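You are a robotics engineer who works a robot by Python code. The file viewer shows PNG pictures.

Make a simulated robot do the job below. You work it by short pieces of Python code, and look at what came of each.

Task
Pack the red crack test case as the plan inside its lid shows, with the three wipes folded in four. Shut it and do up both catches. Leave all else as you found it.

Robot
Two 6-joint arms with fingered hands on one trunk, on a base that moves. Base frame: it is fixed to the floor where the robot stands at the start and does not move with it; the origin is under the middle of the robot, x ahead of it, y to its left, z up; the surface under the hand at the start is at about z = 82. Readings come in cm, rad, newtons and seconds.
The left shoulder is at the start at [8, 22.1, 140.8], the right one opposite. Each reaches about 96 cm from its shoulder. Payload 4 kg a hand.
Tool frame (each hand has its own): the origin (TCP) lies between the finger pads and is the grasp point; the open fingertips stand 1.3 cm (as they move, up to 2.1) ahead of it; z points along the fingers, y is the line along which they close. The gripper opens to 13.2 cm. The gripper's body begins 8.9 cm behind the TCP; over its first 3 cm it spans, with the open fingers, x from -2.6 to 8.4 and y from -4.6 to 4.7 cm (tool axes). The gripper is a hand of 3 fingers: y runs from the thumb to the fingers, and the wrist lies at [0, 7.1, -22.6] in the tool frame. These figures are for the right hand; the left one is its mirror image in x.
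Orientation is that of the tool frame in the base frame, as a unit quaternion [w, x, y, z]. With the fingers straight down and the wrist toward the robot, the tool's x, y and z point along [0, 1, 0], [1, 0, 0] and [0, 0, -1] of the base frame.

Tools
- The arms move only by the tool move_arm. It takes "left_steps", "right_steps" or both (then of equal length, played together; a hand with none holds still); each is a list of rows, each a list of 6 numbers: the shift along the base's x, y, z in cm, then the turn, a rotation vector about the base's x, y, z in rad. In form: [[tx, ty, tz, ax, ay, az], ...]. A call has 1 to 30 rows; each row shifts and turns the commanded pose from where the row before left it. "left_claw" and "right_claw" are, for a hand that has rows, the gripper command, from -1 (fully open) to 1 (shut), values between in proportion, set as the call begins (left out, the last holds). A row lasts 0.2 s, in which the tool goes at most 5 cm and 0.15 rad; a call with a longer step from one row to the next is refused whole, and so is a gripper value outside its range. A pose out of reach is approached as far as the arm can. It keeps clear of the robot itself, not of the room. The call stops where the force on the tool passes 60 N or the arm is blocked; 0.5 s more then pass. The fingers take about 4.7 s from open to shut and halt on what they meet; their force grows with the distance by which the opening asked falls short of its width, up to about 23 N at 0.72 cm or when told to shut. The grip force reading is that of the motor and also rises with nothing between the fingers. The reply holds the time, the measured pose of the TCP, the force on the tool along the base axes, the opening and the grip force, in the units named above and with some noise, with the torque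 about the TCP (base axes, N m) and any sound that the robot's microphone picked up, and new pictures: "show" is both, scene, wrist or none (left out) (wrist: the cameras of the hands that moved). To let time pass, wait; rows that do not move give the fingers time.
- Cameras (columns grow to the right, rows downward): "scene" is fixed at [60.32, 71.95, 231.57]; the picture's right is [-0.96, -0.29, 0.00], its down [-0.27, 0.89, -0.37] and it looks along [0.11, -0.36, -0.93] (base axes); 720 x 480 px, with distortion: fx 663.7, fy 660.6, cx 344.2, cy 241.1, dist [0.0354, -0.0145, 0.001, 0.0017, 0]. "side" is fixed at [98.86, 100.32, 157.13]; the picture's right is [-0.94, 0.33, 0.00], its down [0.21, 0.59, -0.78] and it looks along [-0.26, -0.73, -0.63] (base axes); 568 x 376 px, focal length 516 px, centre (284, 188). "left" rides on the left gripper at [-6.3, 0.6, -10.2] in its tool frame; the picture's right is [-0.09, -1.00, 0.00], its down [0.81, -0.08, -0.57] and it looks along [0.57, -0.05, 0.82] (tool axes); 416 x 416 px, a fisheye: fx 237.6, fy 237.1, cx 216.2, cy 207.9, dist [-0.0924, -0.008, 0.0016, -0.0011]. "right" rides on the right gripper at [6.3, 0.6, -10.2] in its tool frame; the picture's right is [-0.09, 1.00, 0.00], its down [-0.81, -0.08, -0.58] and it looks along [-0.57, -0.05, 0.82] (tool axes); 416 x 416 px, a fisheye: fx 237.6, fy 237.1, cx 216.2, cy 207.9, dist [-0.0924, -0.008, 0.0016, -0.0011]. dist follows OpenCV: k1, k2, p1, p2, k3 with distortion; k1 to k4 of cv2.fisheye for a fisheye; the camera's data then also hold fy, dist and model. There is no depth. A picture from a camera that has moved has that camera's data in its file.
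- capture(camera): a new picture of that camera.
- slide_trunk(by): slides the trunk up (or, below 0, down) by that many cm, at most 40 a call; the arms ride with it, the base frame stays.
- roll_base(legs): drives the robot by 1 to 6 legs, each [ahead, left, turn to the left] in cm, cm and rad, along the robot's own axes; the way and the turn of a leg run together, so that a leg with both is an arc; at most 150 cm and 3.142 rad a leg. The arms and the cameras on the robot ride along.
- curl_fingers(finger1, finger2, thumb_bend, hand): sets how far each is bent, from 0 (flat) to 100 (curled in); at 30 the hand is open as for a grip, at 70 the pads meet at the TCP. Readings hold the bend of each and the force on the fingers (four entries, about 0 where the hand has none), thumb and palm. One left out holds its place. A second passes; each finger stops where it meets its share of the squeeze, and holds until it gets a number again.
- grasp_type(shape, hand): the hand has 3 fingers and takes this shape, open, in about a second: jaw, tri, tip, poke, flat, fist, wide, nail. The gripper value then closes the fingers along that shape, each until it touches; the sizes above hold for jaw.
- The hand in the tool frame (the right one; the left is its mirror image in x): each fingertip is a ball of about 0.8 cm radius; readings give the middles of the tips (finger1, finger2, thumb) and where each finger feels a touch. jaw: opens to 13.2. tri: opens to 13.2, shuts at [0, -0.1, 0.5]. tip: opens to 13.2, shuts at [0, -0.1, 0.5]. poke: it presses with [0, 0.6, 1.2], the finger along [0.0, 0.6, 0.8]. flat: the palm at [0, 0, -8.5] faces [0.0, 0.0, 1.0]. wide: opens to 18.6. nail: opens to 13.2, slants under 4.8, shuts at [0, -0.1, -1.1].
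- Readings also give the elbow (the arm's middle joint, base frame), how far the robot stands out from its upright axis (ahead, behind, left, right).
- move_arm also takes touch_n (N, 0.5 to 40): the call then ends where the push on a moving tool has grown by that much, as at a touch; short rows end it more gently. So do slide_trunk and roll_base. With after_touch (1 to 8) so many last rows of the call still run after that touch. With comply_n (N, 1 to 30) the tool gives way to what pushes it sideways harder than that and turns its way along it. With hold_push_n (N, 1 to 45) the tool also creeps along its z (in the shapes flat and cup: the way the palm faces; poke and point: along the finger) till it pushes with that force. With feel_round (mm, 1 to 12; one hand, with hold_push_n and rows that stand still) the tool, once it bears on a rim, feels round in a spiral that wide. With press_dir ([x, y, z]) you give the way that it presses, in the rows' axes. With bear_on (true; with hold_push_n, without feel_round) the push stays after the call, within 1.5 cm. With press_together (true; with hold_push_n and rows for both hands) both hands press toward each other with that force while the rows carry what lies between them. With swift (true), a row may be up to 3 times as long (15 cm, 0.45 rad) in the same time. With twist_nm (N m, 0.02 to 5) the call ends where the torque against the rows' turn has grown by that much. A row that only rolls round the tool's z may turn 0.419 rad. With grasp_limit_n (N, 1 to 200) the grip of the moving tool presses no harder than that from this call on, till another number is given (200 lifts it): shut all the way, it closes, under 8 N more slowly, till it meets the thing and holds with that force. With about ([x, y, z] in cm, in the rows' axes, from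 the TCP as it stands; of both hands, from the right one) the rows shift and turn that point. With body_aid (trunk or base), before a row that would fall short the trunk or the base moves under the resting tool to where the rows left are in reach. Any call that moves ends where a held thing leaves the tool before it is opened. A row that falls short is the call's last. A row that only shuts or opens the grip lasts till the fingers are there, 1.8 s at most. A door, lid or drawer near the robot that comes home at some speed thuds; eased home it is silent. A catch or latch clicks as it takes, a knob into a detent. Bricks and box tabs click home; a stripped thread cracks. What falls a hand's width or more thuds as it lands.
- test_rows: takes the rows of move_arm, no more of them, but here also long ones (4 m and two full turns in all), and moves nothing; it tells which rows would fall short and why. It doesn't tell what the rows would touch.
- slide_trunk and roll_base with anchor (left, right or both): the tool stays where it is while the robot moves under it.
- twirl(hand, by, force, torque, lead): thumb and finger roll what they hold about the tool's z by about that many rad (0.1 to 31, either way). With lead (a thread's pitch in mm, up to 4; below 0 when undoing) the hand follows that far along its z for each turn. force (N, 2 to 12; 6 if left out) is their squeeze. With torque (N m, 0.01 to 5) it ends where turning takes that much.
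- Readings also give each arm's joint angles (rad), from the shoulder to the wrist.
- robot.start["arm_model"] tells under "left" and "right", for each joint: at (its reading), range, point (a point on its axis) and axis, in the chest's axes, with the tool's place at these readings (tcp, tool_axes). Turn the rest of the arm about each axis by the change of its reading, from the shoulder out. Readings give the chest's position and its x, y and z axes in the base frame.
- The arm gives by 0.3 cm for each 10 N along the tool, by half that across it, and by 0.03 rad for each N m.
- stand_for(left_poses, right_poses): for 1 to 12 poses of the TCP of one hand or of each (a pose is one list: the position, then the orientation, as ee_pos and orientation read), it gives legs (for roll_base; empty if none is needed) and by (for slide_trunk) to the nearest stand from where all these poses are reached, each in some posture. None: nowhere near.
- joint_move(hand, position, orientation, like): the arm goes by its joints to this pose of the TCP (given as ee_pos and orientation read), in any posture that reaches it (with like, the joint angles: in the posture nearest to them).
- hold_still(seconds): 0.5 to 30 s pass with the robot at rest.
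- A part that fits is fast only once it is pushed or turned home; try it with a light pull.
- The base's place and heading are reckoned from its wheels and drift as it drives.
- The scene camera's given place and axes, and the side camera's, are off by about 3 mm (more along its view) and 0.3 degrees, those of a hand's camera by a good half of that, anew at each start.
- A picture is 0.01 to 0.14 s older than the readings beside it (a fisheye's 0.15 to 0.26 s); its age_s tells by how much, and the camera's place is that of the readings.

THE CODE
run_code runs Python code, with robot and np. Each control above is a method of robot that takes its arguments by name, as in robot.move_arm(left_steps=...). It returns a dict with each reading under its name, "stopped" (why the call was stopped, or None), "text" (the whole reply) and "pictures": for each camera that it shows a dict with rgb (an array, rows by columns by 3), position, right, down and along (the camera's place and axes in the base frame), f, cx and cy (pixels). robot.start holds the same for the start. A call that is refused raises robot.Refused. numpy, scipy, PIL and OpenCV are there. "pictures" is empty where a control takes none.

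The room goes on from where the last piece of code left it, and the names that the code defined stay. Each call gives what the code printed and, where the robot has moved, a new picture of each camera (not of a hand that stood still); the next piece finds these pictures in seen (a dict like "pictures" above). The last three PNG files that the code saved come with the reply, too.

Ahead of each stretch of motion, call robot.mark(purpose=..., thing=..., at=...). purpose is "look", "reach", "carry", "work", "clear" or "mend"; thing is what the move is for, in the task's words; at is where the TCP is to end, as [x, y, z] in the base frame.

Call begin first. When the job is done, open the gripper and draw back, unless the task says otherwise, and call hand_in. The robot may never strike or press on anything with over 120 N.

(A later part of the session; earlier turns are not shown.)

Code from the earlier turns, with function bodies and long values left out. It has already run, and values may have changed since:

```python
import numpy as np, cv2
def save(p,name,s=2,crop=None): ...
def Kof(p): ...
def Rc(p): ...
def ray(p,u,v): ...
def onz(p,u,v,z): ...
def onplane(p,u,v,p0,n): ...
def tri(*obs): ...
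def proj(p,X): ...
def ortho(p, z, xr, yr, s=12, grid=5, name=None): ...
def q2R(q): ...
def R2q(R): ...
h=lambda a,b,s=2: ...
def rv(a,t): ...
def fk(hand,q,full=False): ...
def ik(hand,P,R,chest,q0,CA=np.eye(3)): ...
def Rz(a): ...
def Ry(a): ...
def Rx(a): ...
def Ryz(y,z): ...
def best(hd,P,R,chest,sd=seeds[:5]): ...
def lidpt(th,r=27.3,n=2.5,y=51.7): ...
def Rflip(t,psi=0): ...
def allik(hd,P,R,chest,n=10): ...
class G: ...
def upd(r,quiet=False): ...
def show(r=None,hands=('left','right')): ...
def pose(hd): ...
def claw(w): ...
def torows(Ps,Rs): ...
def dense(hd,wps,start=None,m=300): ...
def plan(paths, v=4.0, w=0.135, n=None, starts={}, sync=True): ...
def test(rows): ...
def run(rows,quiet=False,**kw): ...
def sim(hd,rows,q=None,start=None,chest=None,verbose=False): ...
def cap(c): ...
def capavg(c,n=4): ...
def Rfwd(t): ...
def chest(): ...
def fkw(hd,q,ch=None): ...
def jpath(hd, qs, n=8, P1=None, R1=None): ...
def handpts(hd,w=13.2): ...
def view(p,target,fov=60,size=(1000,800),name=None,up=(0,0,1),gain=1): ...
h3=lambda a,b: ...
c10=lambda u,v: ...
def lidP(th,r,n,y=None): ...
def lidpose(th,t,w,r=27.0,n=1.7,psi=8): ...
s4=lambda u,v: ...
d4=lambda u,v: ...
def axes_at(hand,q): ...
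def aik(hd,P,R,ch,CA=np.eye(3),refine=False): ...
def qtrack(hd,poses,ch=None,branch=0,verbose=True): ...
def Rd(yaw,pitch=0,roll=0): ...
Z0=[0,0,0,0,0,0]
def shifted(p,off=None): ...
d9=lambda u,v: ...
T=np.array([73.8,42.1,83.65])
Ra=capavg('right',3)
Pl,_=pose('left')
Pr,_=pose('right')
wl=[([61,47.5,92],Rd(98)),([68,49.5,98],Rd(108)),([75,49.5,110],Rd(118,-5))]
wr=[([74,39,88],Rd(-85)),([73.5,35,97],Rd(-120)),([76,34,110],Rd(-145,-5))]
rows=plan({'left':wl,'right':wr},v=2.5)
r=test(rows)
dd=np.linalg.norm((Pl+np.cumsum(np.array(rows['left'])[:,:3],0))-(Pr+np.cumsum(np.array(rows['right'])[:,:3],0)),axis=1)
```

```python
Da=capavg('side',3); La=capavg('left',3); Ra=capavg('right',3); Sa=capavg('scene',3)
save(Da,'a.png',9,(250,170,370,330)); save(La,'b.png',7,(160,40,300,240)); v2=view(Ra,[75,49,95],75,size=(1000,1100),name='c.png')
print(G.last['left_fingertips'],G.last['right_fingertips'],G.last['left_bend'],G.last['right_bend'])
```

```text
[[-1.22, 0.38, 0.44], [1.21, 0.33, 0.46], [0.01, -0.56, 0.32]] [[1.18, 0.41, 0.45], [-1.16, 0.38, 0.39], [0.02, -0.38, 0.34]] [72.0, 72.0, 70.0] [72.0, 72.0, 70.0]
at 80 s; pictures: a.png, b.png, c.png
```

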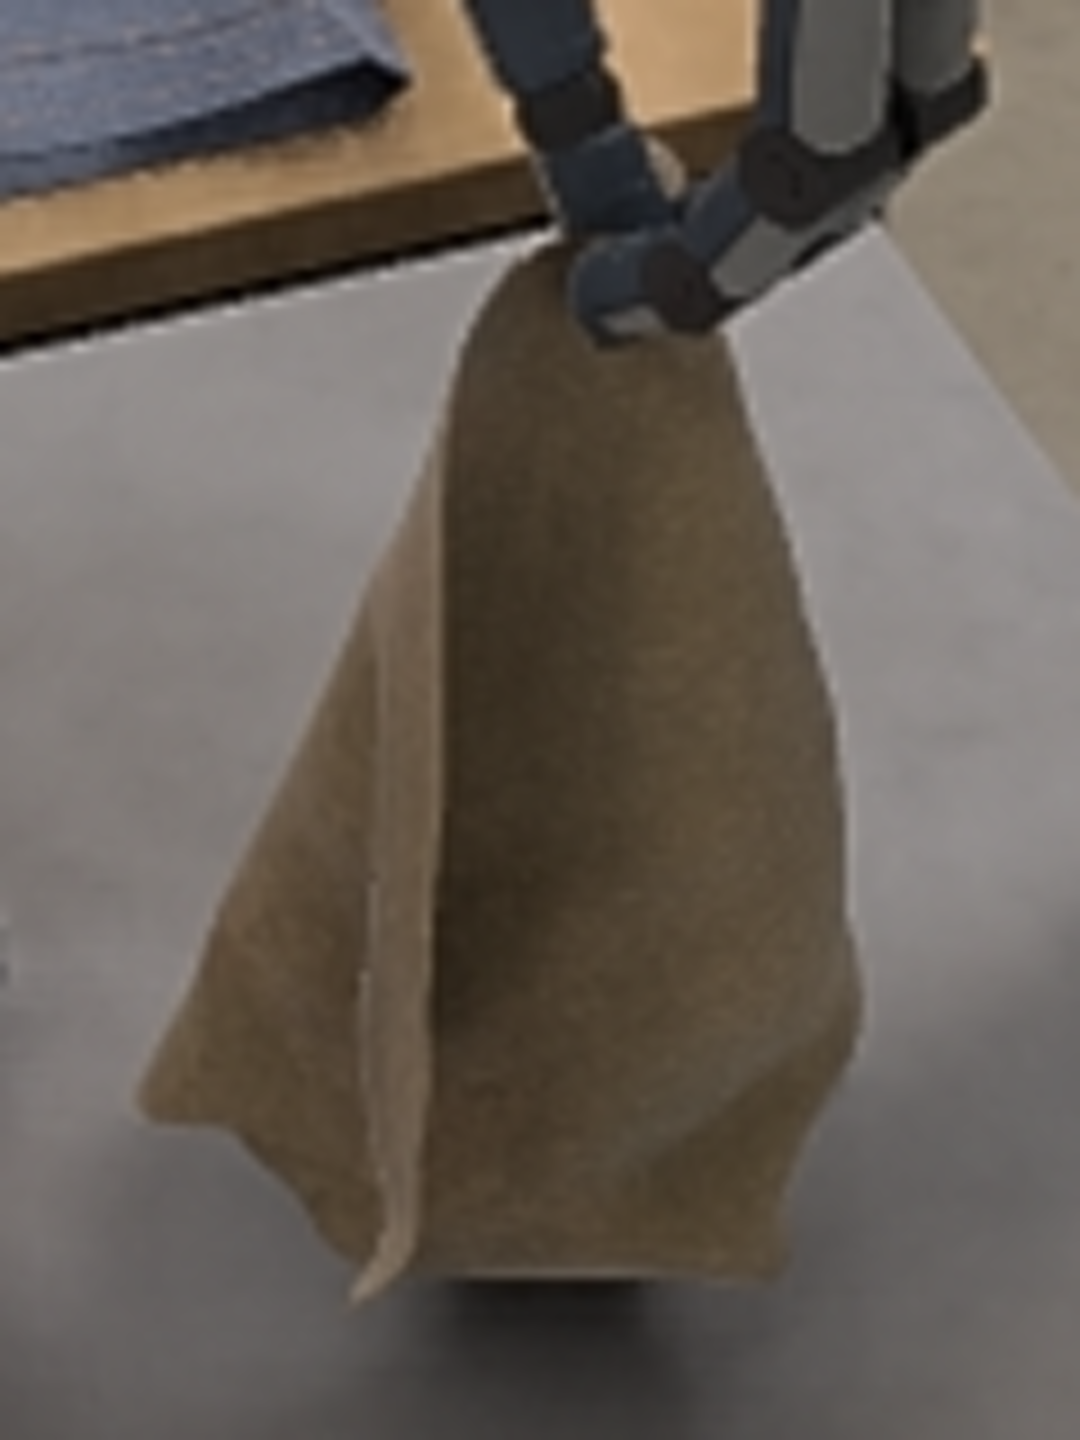

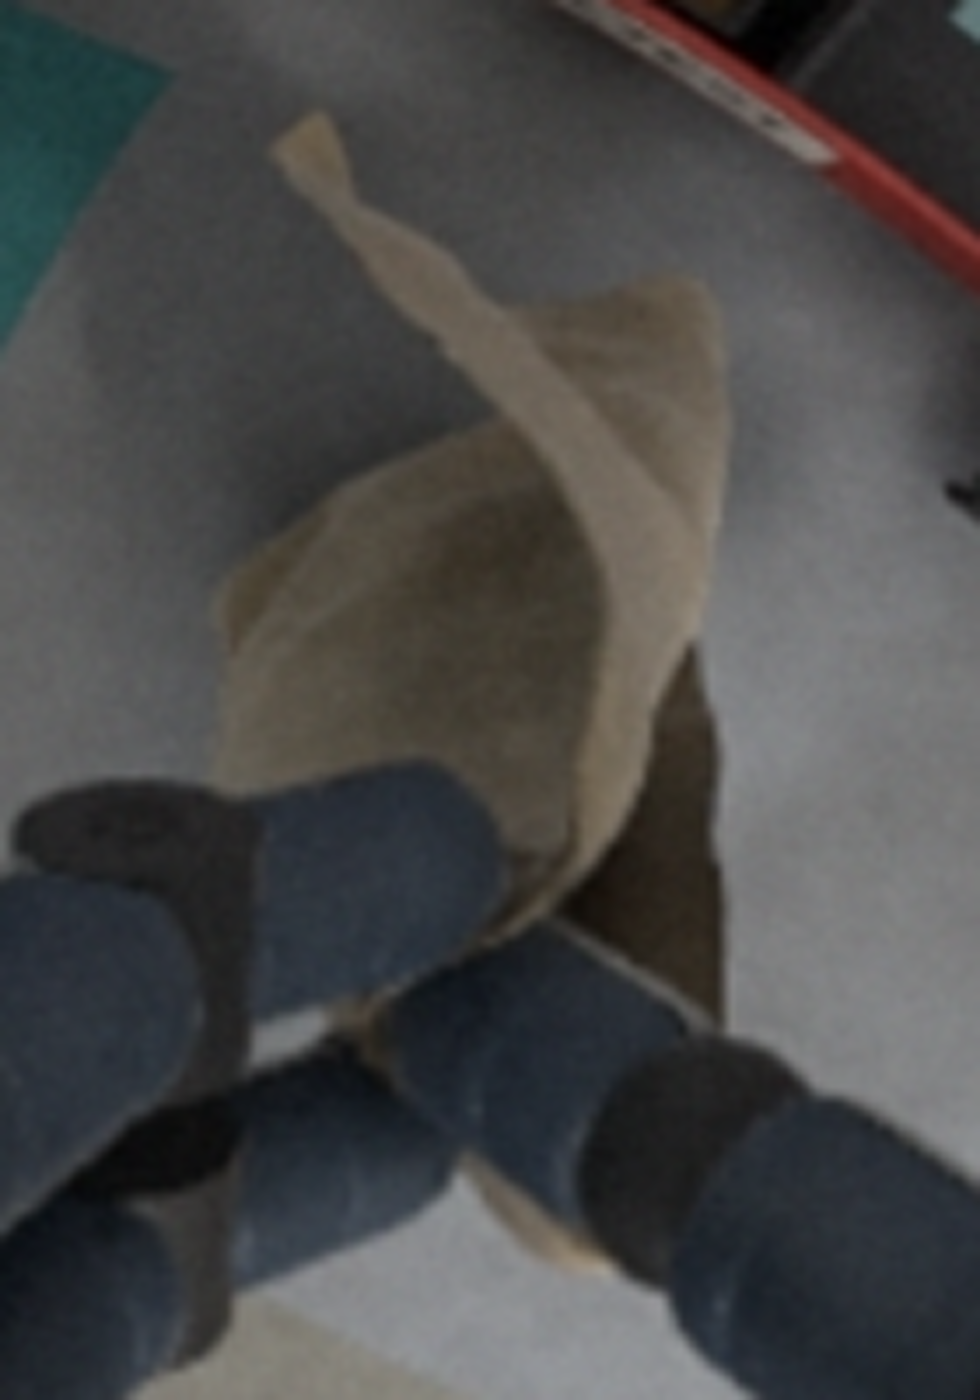

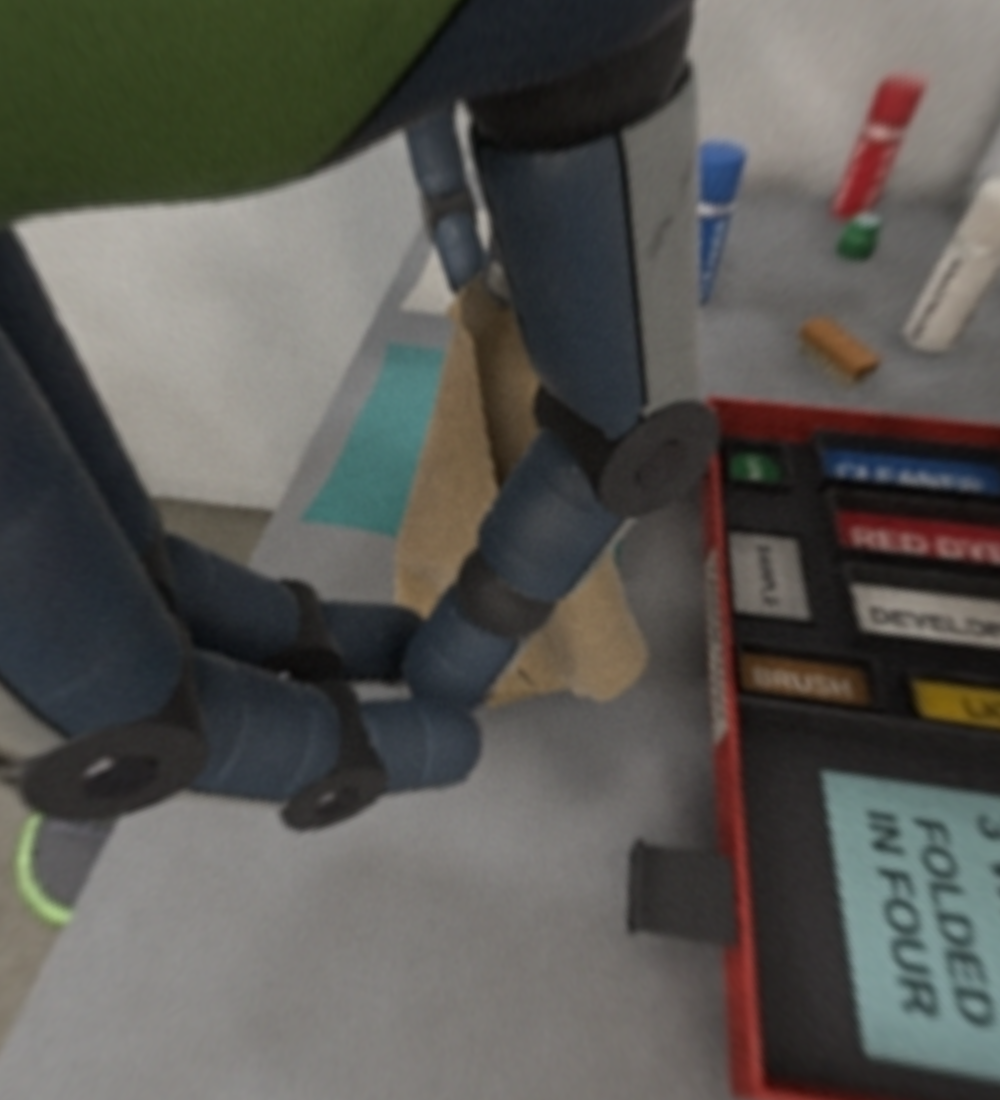

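```python
d9=lambda u,v:(250+(u+.5)/9-.5,170+(v+.5)/9-.5)
l7=lambda u,v:(160+(u+.5)/7-.5,40+(v+.5)/7-.5)
Pl,_=pose('left')
for nm,a,b in [('D tip',(352,1305),(320,110)),('D2',(415,1250),(270,152)),('far bulge',(140,1105),(700,280)),('near bottom',(785,1278),(215,600))]:
    x,e=tri((shifted(Da),*d9(*a)),(La,*l7(*b))); print(nm,x,e,np.linalg.norm(x-Pl+[0,0,1]))
x,e=tri((shifted(Da),*d9(140,1105)),(v2,640,680)); print(x,e)
print('B ray', [onz(La,*l7(695,640),z) for z in (86,88,90,92)])
print([proj(v2,onz(La,*l7(695,640),z)) for z in (86,88,90,92)])
save(Sa,'a.png',8,(250,300,370,430))
```

```text
D tip [82.29 55.16 92.36] [0.34, 0.34] 19.0335230580153
D2 [81.15 55.29 93.47] [0.28, 0.28] 17.686508982837744
far bulge [83.68 47.66 89.73] [0.3, 0.3] 21.20396189394803
near bottom [71.93 51.29 83.74] [0.37, 0.37] 25.526337379263804
[83.14 46.62 88.19] [0.06, 0.06]
B ray [array([77.61, 42.21, 86.  ]), array([77.72, 42.83, 88.  ]), array([77.83, 43.45, 90.  ]), array([77.94, 44.06, 92.  ])]
[array([526.99, 756.  ]), array([531.93, 730.47]), array([537.23, 703.11]), array([542.92, 673.72])]
at 80 s; pictures: a.png
```

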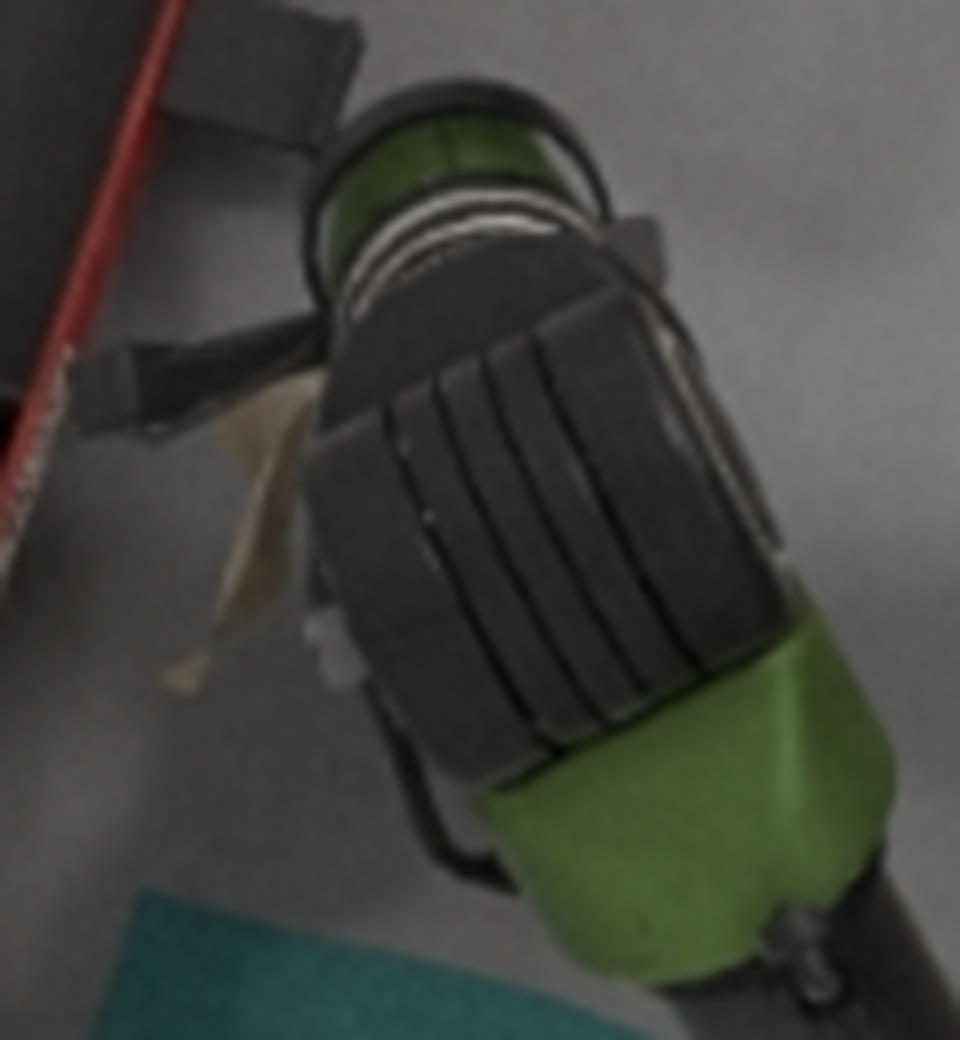

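```python
wl=[([78,47.5,115],Rd(103,-8))]
wr=[([75,29,103],Rd(-122,-8))]
qtrack('left',wl); qtrack('right',wr,branch=1)
rows=plan({'left':wl,'right':wr},v=2.5); r=test(rows)
if 'every row is in reach' in r['text']:
    robot.mark(purpose='mend',thing='tan wipe',at=[78,47.5,115])
    run(rows,right_claw=claw(2.6))
    Da=capavg('side',2); Ra=capavg('right',2); La=capavg('left',2)
    save(Da,'a.png',7,(230,150,380,330)); v2=view(Ra,[78,47,95],85,size=(1000,1100),name='b.png',gain=1.2); save(La,'c.png',6,(130,40,310,240))
```

```text
[ 78.   47.5 115. ] [-0.65  0.34  0.    2.04  0.36 -1.71  2.58] marg 0.30 (j5)
    [ 75  29 103] [ 0.42 -0.11  0.    2.2  -2.38  1.77 -1.2 ] marg 0.24 (j5)
TEST 5 rows: every row is in reach
left fingertips at the last pose, as now bent (base frame): [[79.2, 48.1, 114.7], [76.8, 47.6, 114.3], [78.2, 46.9, 114.7]]
right fingertips at the last pose, as now bent (base frame): [[75.9, 28.1, 102.6], [73.9, 29.4, 102.4], [75.3, 29.4, 102.7]]
t 81.9 stopped None base [32.41, 57.88, -0.003] chest [32.17, 58.13, 148.76]
  left [77.98, 47.45, 114.93] y [-0.23  0.97 -0.04] z [ 0.14 -0.   -0.99] F [1.1, -0.1, -4.2] w 0.0 gf 23.5 ff [0.1, 0.1, 0.0, 0.0, 0.1, 0.0] q [-0.66  0.34  0.    2.06  0.35 -1.71  2.59]
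  right [75.0, 28.94, 102.99] y [-0.53 -0.85 -0.08] z [ 0.15  0.01 -0.99] F [2.2, 1.2, -0.4] w 2.76 gf 0.0 ff [0.0, 0.0, 0.0, 0.0, 0.0, 0.0] q [ 0.44 -0.12  0.    2.21 -2.36  1.77 -1.21]
at 83 s; pictures: scene, right, left, side, a.png, b.png, c.png
```

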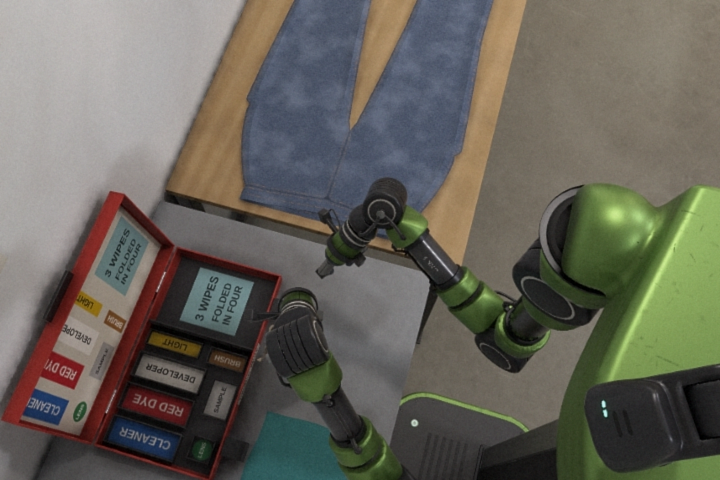

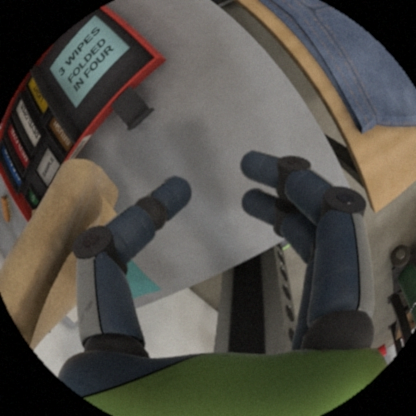

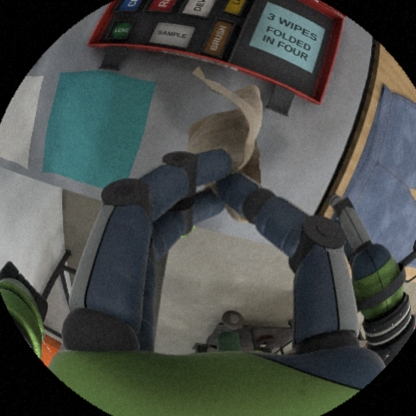

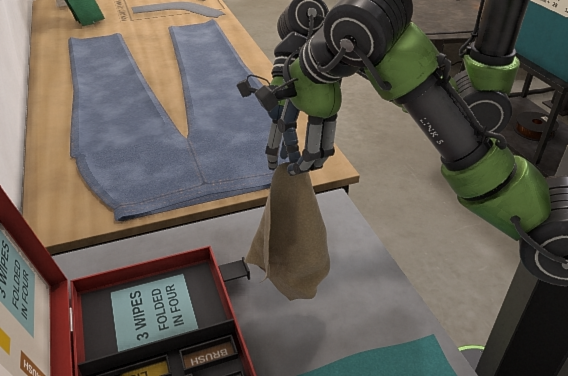

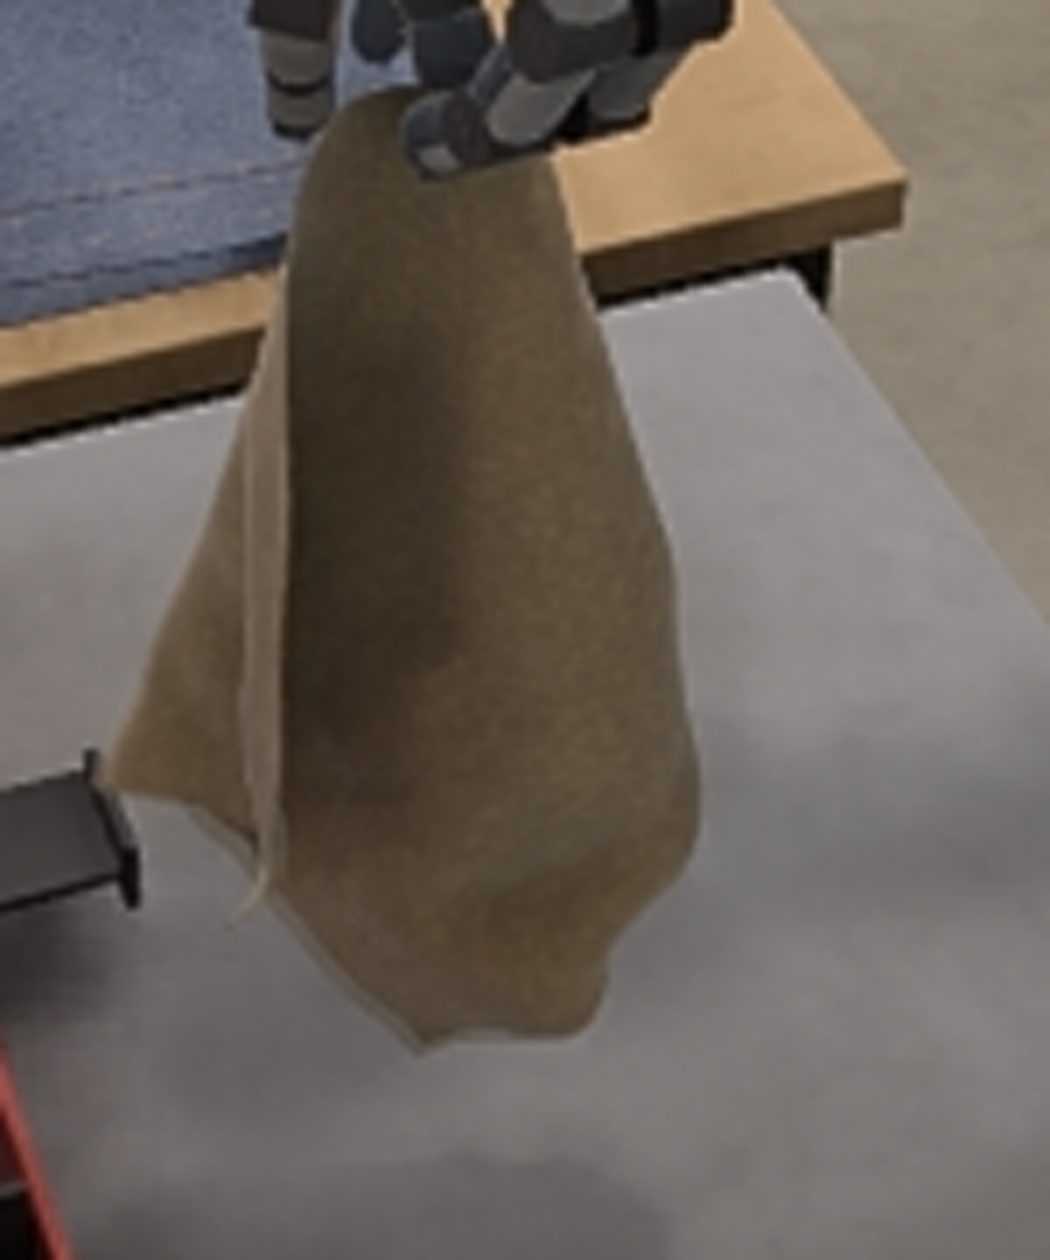

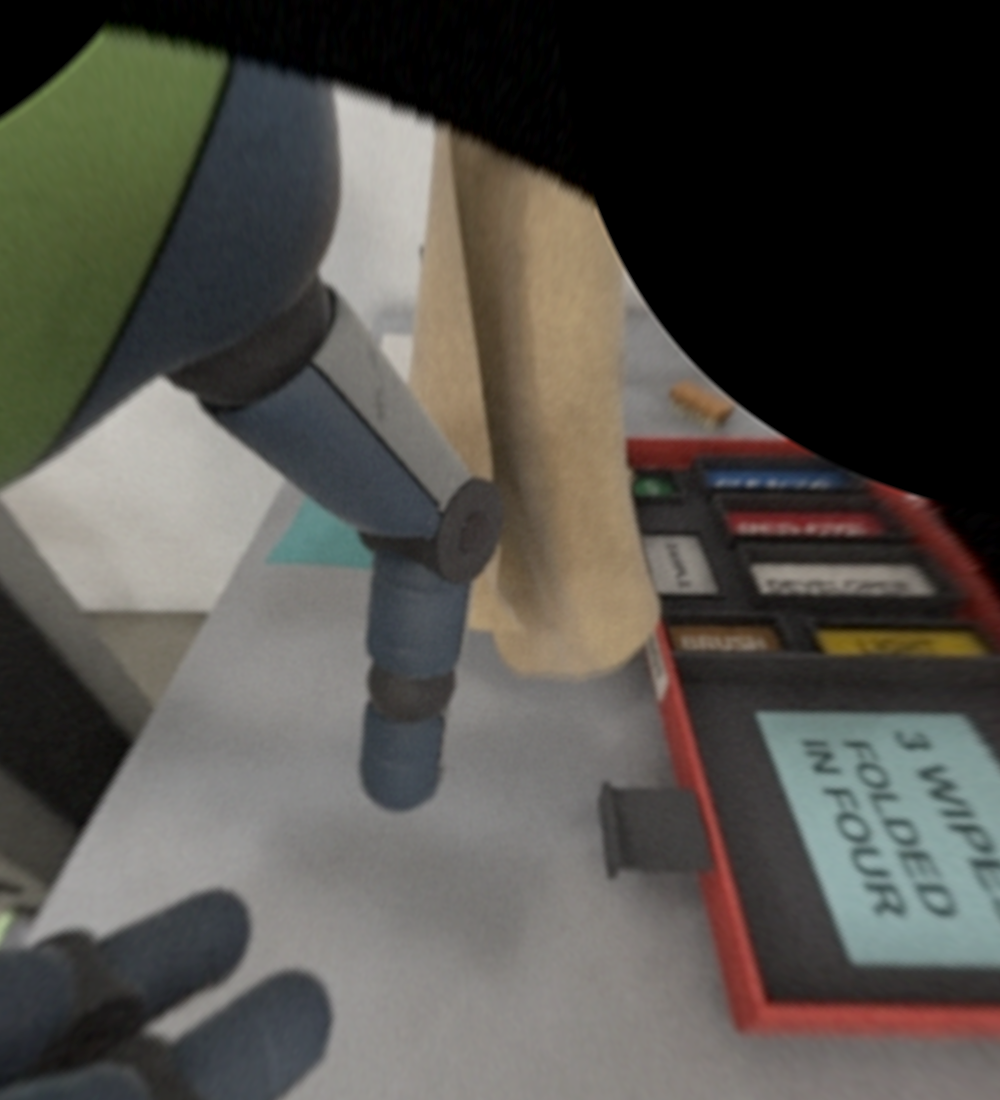

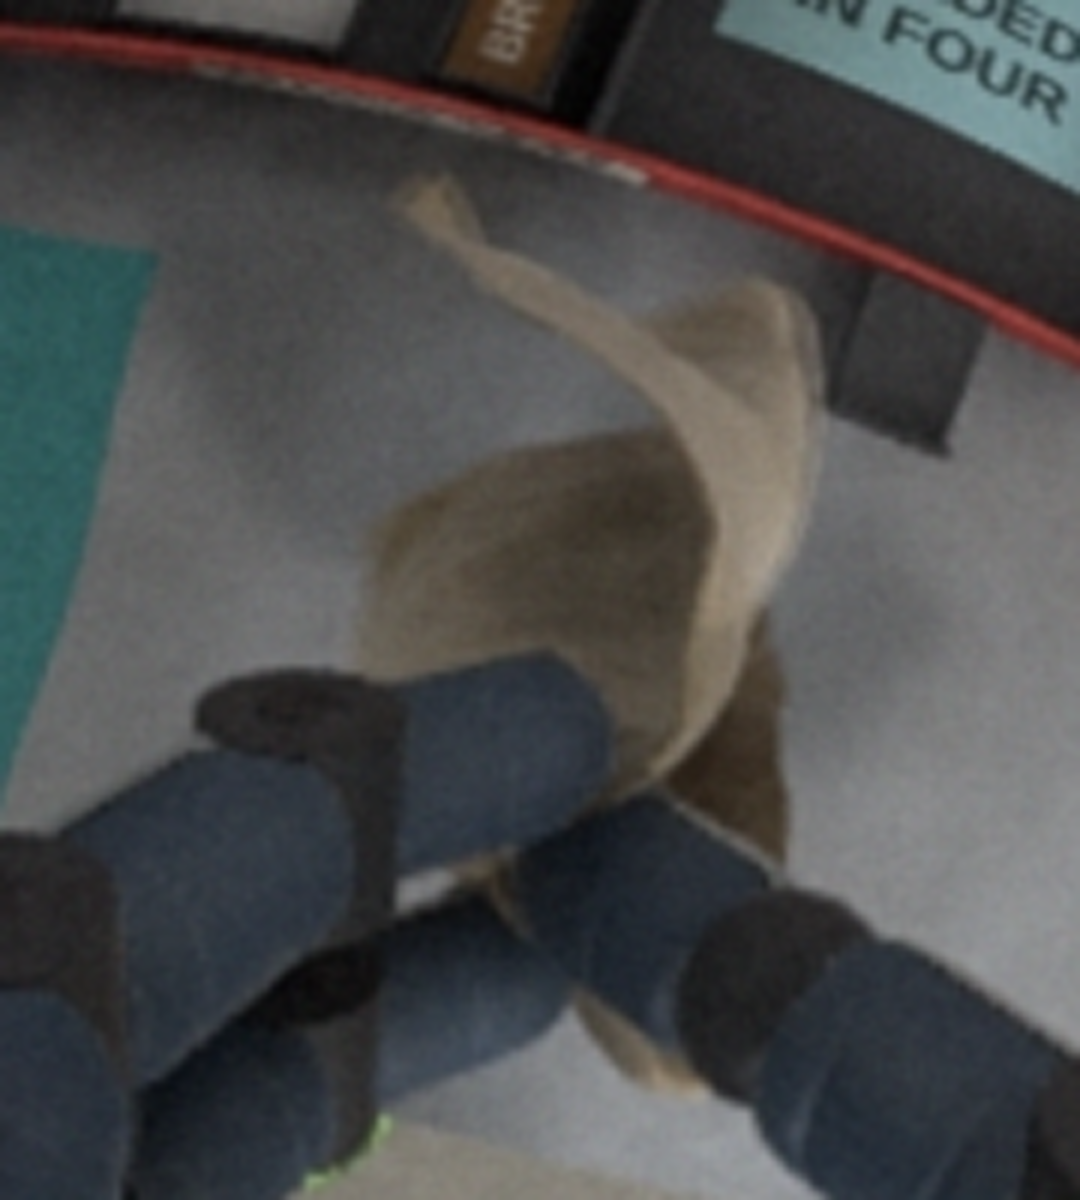

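```python
show()
wl=[([77.5,46.5,110.5],Rd(100,-5)),([72.5,47,103],Rd(95)),([66,48,96],Rd(92)),([59.5,49,90],Rd(92))]
wr=[([75.3,29,101],Rd(-118,-6)),([75.5,29.5,99],Rd(-114,-4)),([75.8,30,97],Rd(-110,-2)),([76,31,95],Rd(-106,0))]
qtrack('left',wl); qtrack('right',wr,branch=1)
rows=plan({'left':wl,'right':wr},v=2.2); r=test(rows)
if 'every row is in reach' in r['text']:
    robot.mark(purpose='mend',thing='tan wipe',at=[59.5,49,90])
    run(rows)
    Ra=capavg('right',3); La=capavg('left',3); Da=capavg('side',3); Sa=capavg('scene',3)
    save(Da,'a.png',8,(250,220,410,345)); v2=view(Ra,[70,45,84],75,name='b.png'); ortho(shifted(Sa),82.3,(54,90),(26,62),s=26,grid=2,name='c.png')
```

```text
t 81.9 stopped None base [32.41, 57.88, -0.003] chest [32.17, 58.13, 148.76]
  left [77.98, 47.45, 114.93] y [-0.23  0.97 -0.04] z [ 0.14 -0.   -0.99] F [1.1, -0.1, -4.2] w 0.0 gf 23.5 ff [0.1, 0.1, 0.0, 0.0, 0.1, 0.0] q [-0.66  0.34  0.    2.06  0.35 -1.71  2.59]
  right [75.0, 28.94, 102.99] y [-0.53 -0.85 -0.08] z [ 0.15  0.01 -0.99] F [2.2, 1.2, -0.4] w 2.76 gf 0.0 ff [0.0, 0.0, 0.0, 0.0, 0.0, 0.0] q [ 0.44 -0.12  0.    2.21 -2.36  1.77 -1.21]
    [ 77.5  46.5 110.5] [-0.65  0.3   0.    1.95  0.41 -1.64  2.53] marg 0.37 (j5)
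    [ 72.5  47.  103. ] [-0.68  0.16  0.    1.92  0.48 -1.55  2.46] marg 0.46 (j5)
    [66 48 96] [-0.76 -0.04  0.    1.93  0.48 -1.38  2.4 ] marg 0.60 (j6)
    [59.5 49.  90. ] [-0.88 -0.19  0.    1.91  0.44 -1.16  2.43] marg 0.57 (j6)
    [ 75.3  29.  101. ] [ 0.41 -0.09  0.    2.12 -2.38  1.79 -1.26] marg 0.21 (j5)
    [75.5 29.5 99. ] [ 0.39 -0.07  0.    2.05 -2.39  1.81 -1.31] marg 0.20 (j5)
    [75.8 30.  97. ] [ 0.36 -0.05  0.    1.97 -2.4   1.82 -1.37] marg 0.18 (j5)
    [76 31 95] [ 0.33 -0.03  0.    1.9  -2.42  1.83 -1.41] marg 0.18 (j5)
TEST 17 rows: every row is in reach
left fingertips at the last pose, as now bent (base frame): [[60.7, 49.4, 89.6], [58.3, 49.4, 89.6], [59.5, 48.4, 89.8]]
right fingertips at the last pose, as now bent (base frame): [[76.6, 28.7, 94.5], [74.3, 29.3, 94.5], [76.6, 33.2, 94.6]]
t 90.3 stopped None base [32.41, 57.88, -0.003] chest [32.08, 58.19, 148.77]
  left [59.47, 49.05, 90.07] y [-0.04  1.    0.  ] z [ 0.  0. -1.] F [0.9, -1.1, -3.6] w 0.0 gf 22.9 ff [0.1, 0.1, 0.0, 0.0, 0.1, 0.0] q [-0.9  -0.19  0.    1.92  0.42 -1.16  2.45]
  right [75.99, 31.09, 95.02] y [-0.28 -0.96  0.  ] z [-0. -0. -1.] F [2.8, 2.0, -0.9] w 2.74 gf 0.0 ff [0.1, 0.1, 0.0, 0.0, 0.0, 0.0] q [ 0.33 -0.04  0.    1.91 -2.42  1.84 -1.41]
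at 93 s; pictures: scene, right, left, side, a.png, b.png, c.png
```

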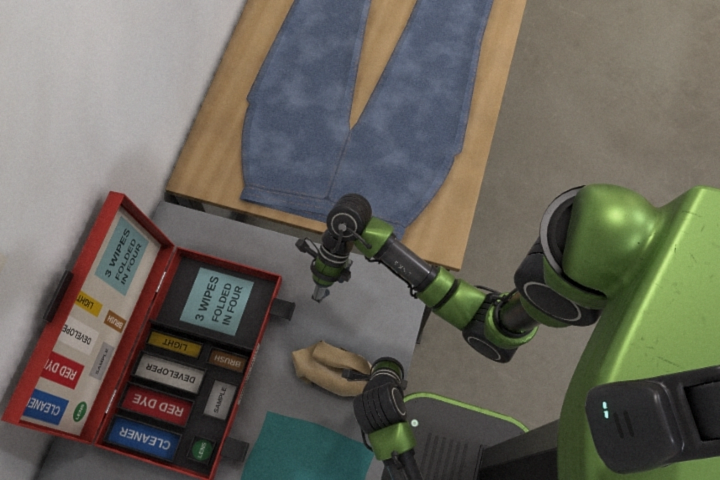

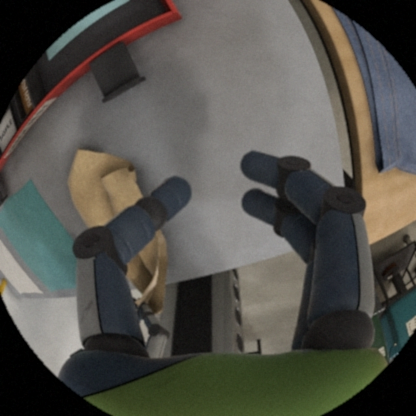

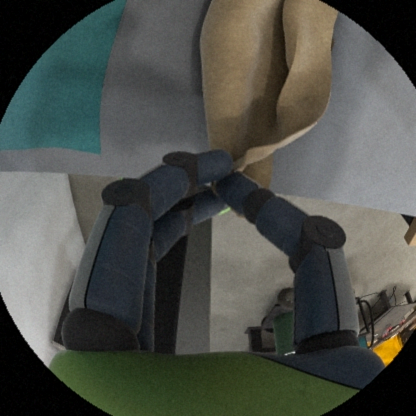

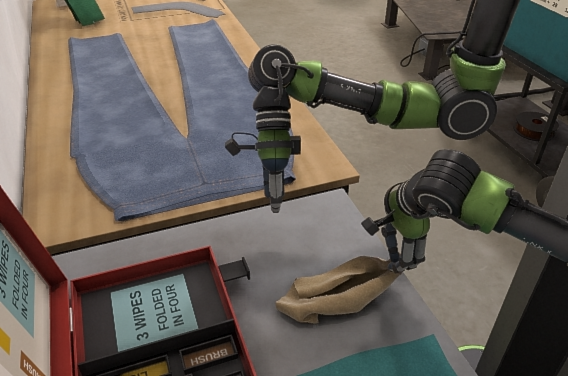

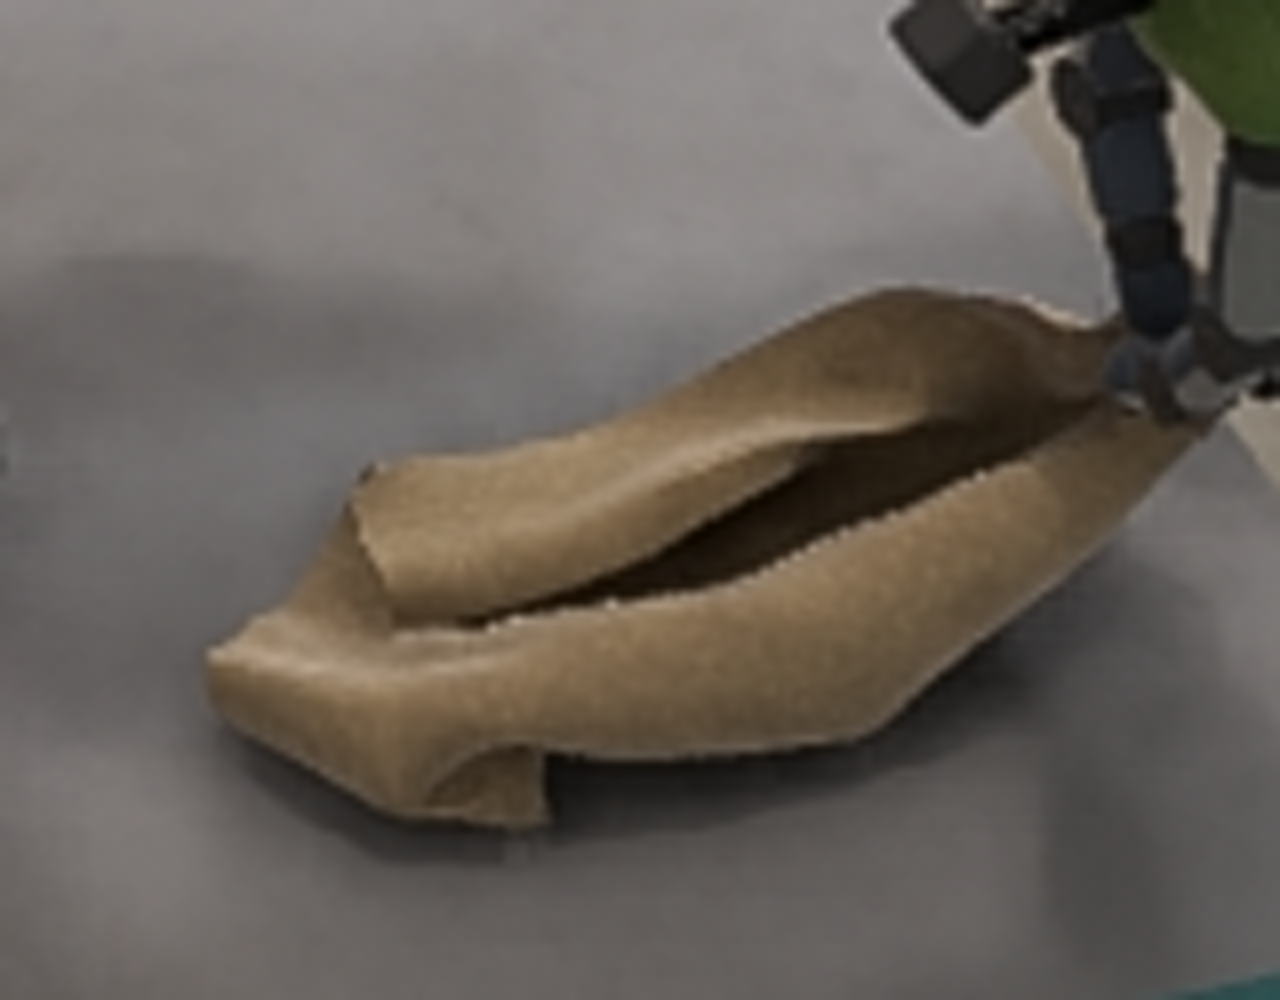

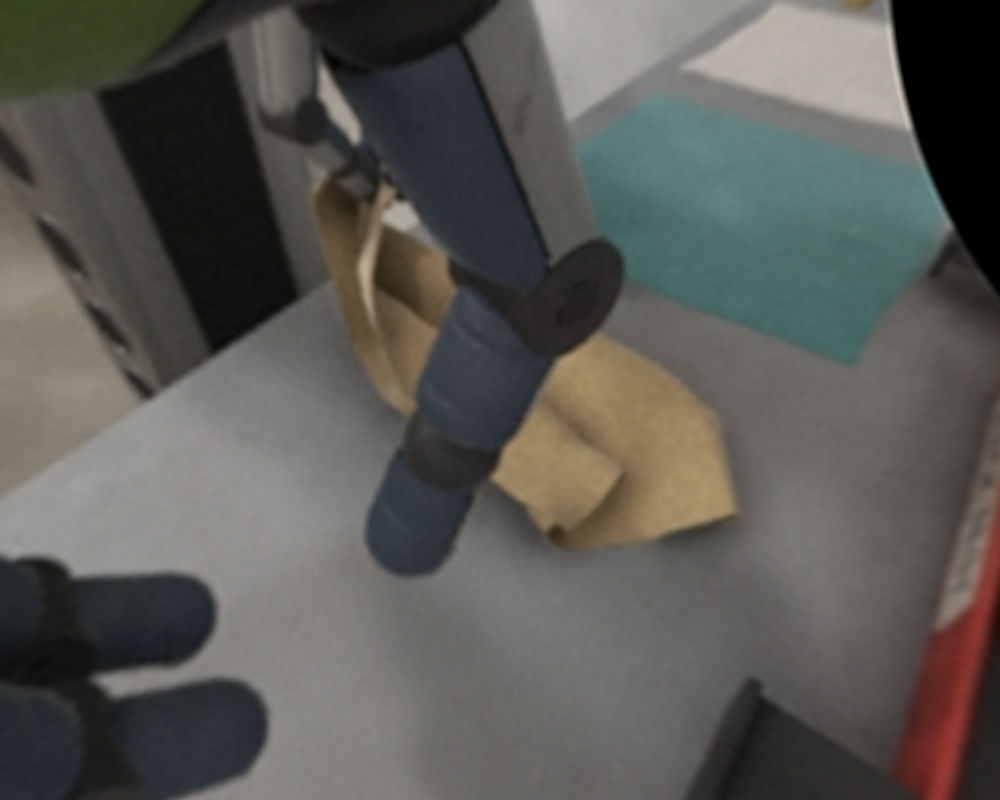

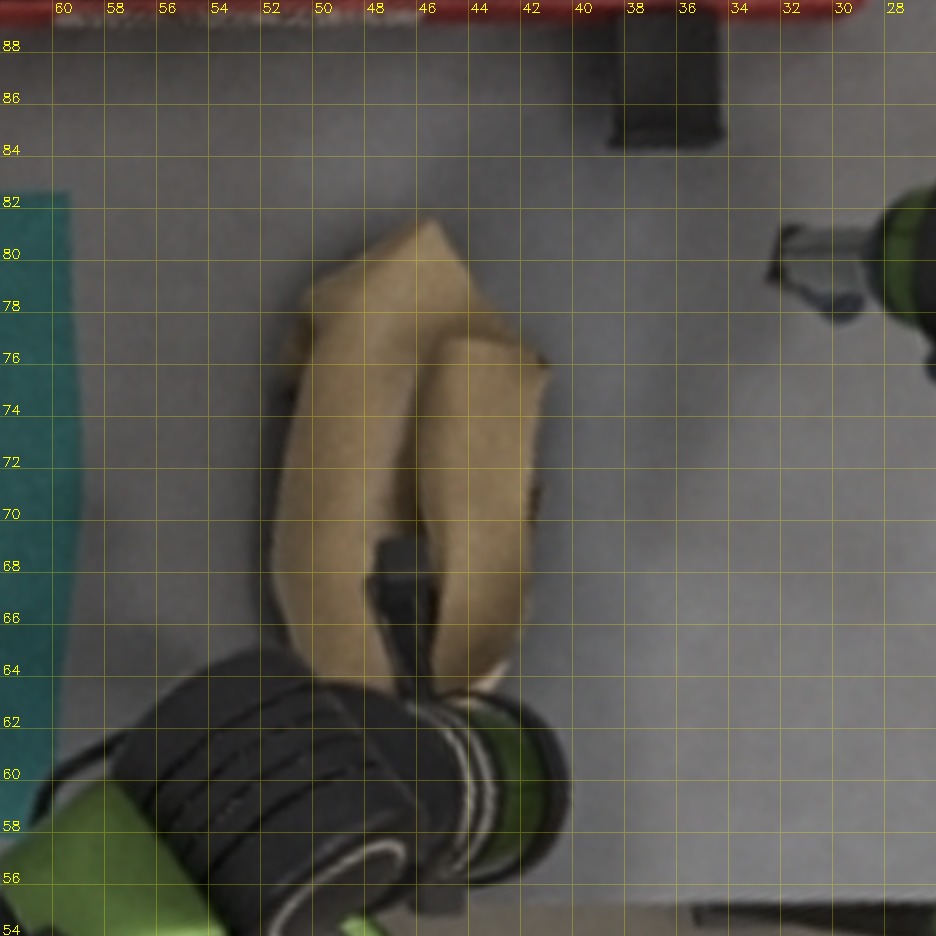

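```python
d8=lambda u,v:(250+(u+.5)/8-.5,220+(v+.5)/8-.5)
Ds=shifted(Da); Ss=shifted(Sa)
o26=lambda u,v:proj(Ss,[90-v/26,62-u/26,82.3])
print('corner',tri((v2,548,528),(Ds,*d8(375,465)),(Ss,*o26(552,370))))
print('crest end',tri((v2,622,472),(Ds,*d8(390,600)),(Ss,*o26(440,338))))
print('far tip',tri((v2,738,513),(Ds,*d8(208,655)),(Ss,*o26(432,220))))
print('low fold',tri((v2,560,548),(Ds,*d8(345,510))))
save(La,'a.png',6,(170,0,370,220)); v3=view(Ra,[76,43,83],35,name='b.png')
```

```text
corner (array([75.39, 41.12, 83.29]), [0.17, 0.21, 0.31])
crest end (array([76.52, 45.25, 83.43]), [0.3, 0.11, 0.36])
far tip (array([81.08, 45.73, 83.94]), [0.12, 0.14, 0.24])
low fold (array([75.89, 41.32, 81.98]), [0.15, 0.15])
at 93 s; pictures: a.png, b.png
```

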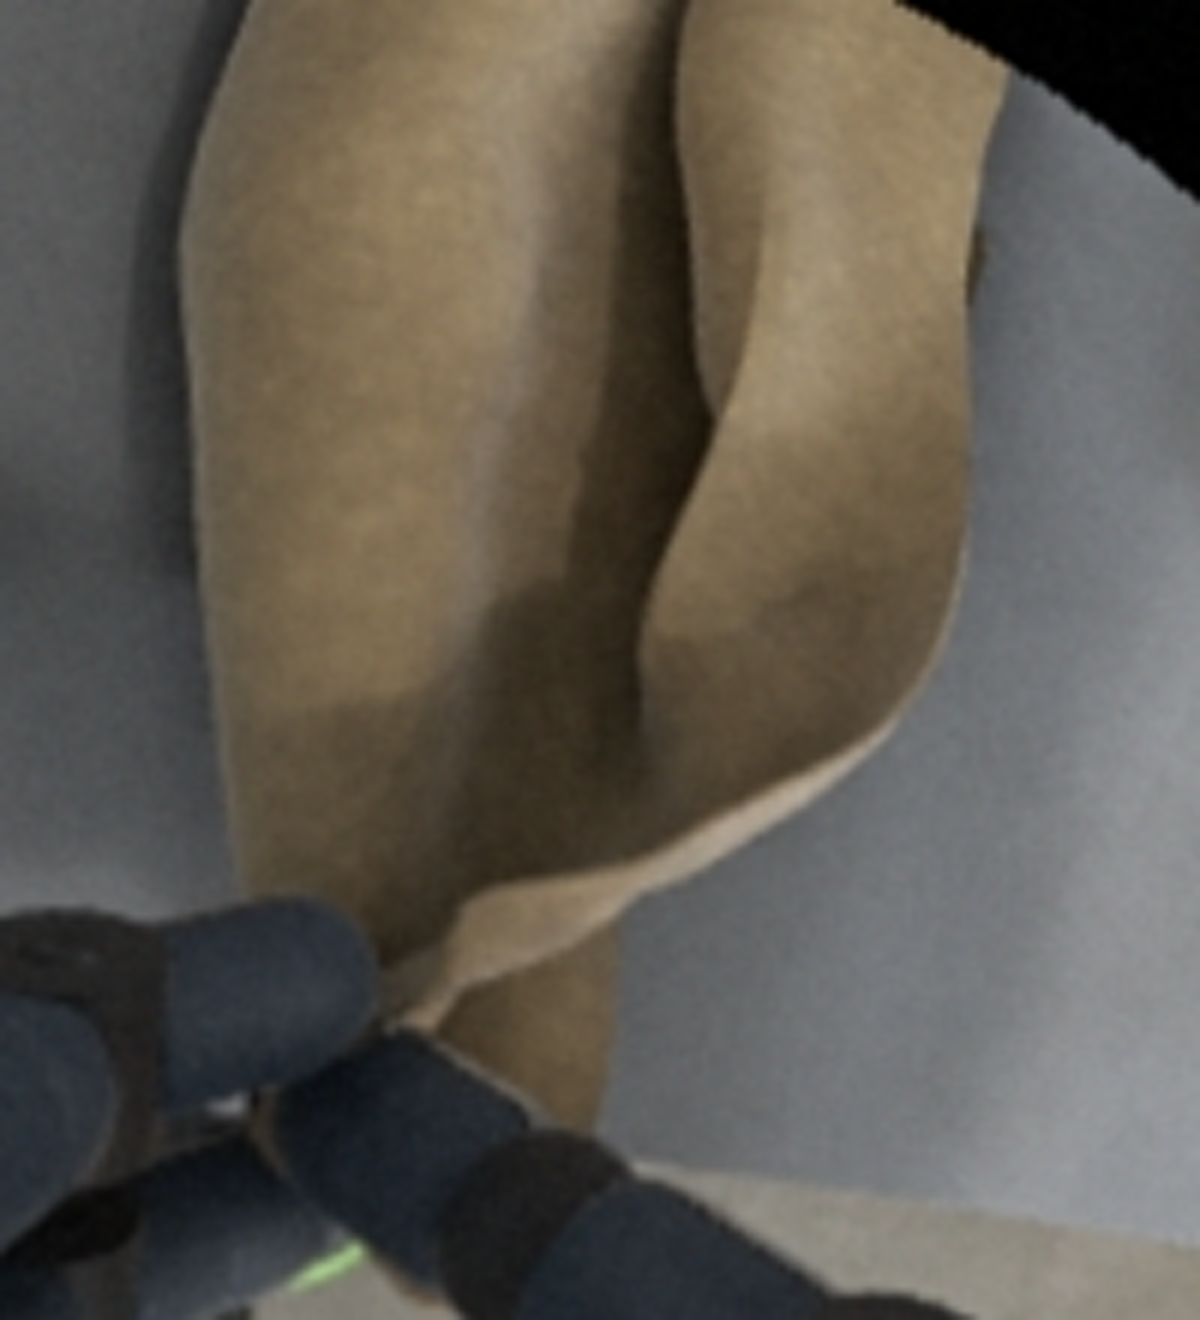

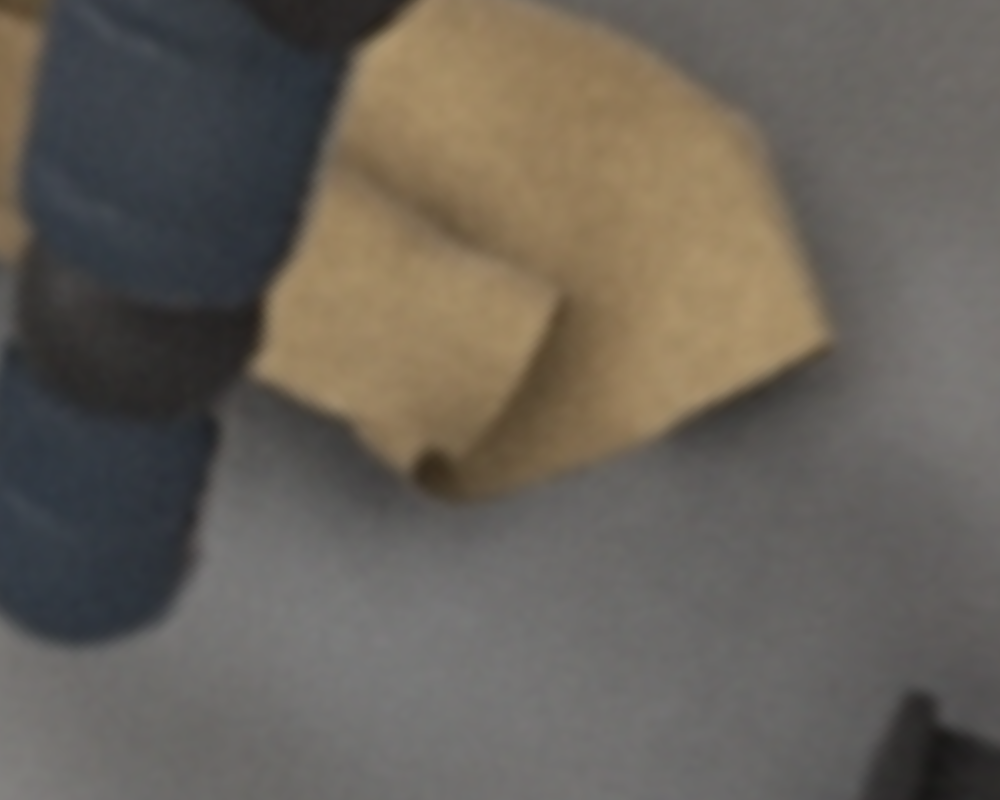

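```python
T=np.array([74.2,42.8,84.0])
wr=[(T+[.3,-2.5,5],Rd(-88)),(T+[0,-.3,1.8],Rd(-80)),(T,Rd(-80))]
rows=plan({'right':wr},v=2.5); r=test(rows)
if 'every row is in reach' in r['text']:
    robot.mark(purpose='mend',thing='tan wipe',at=list(T))
    run(rows,right_claw=claw(1.8),quiet=True)
    Ra=cap('right'); save(Ra,'a.png',2.5)
    r=upd(robot.move_arm(right_steps=[Z0]*2,right_claw=1)); print(r['right_fingertips'])
    Pl,_=pose('left')
    run(plan({'right':[(T+[-.5,-1,1.0],None),(T+[-1.8,-3.8,1.6],Rd(-88))],'left':[(Pl+[1.2,-.8,-1.2],None),(Pl+[2.2,-1.5,-2.5],None)]},v=1.5))
    print(G.last['right_fingertips'])
    Ra=capavg('right',2); save(Ra,'b.png',2.5); save(capavg('side',2),'c.png',7,(250,200,410,345))
```

```text
TEST 9 rows: every row is in reach
right fingertips at the last pose, as now bent (base frame): [[75.8, 40.9, 83.5], [73.4, 40.5, 83.5], [73.9, 44.9, 83.6]]
t 101.7 stopped None base [32.41, 57.88, -0.003] chest [32.08, 58.22, 148.76]
  left [59.46, 49.05, 90.08] y [-0.04  1.    0.  ] z [-0.  0. -1.] F [0.4, -0.6, -4.0] w 0.0 gf 23.2 ff [0.1, 0.1, 0.1, 0.0, 0.0, 0.0] q [-0.9  -0.19  0.    1.92  0.42 -1.16  2.45]
  right [74.17, 42.76, 84.01] y [ 0.17 -0.98  0.  ] z [-0. -0. -1.] F [3.4, 2.9, -1.3] w 0.0 gf 22.9 ff [0.1, 0.0, 0.0, 0.0, 0.0, 0.1] q [ 0.   -0.07  0.    1.62 -2.46  1.67 -1.72]
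[[1.22, 0.06, 0.45], [-1.2, 0.08, 0.52], [-0.04, -0.02, 0.21]]
t 103.2 stopped None base [32.41, 57.88, -0.003] chest [32.07, 58.2, 148.76]
  left [61.67, 47.6, 87.6] y [-0.04  1.    0.  ] z [-0.  0. -1.] F [0.2, -0.8, -3.4] w 0.0 gf 23.6 ff [0.1, 0.0, 0.1, 0.1, 0.1, 0.1] q [-0.88 -0.13  0.    1.78  0.45 -1.11  2.4 ]
  right [72.47, 39.01, 85.59] y [ 0.03 -1.   -0.  ] z [ 0.01  0.   -1.  ] F [3.2, 2.5, -1.1] w 0.0 gf 2.8 ff [0.0, 0.0, 0.1, 0.0, 0.1, 0.0] q [ 0.13 -0.14  0.    1.74 -2.44  1.69 -1.68]
[[1.15, 0.33, 0.51], [-1.19, 0.25, 0.39], [0.02, -0.32, 0.25]]
at 104 s; pictures: scene, right, left, side, a.png, b.png, c.png
```

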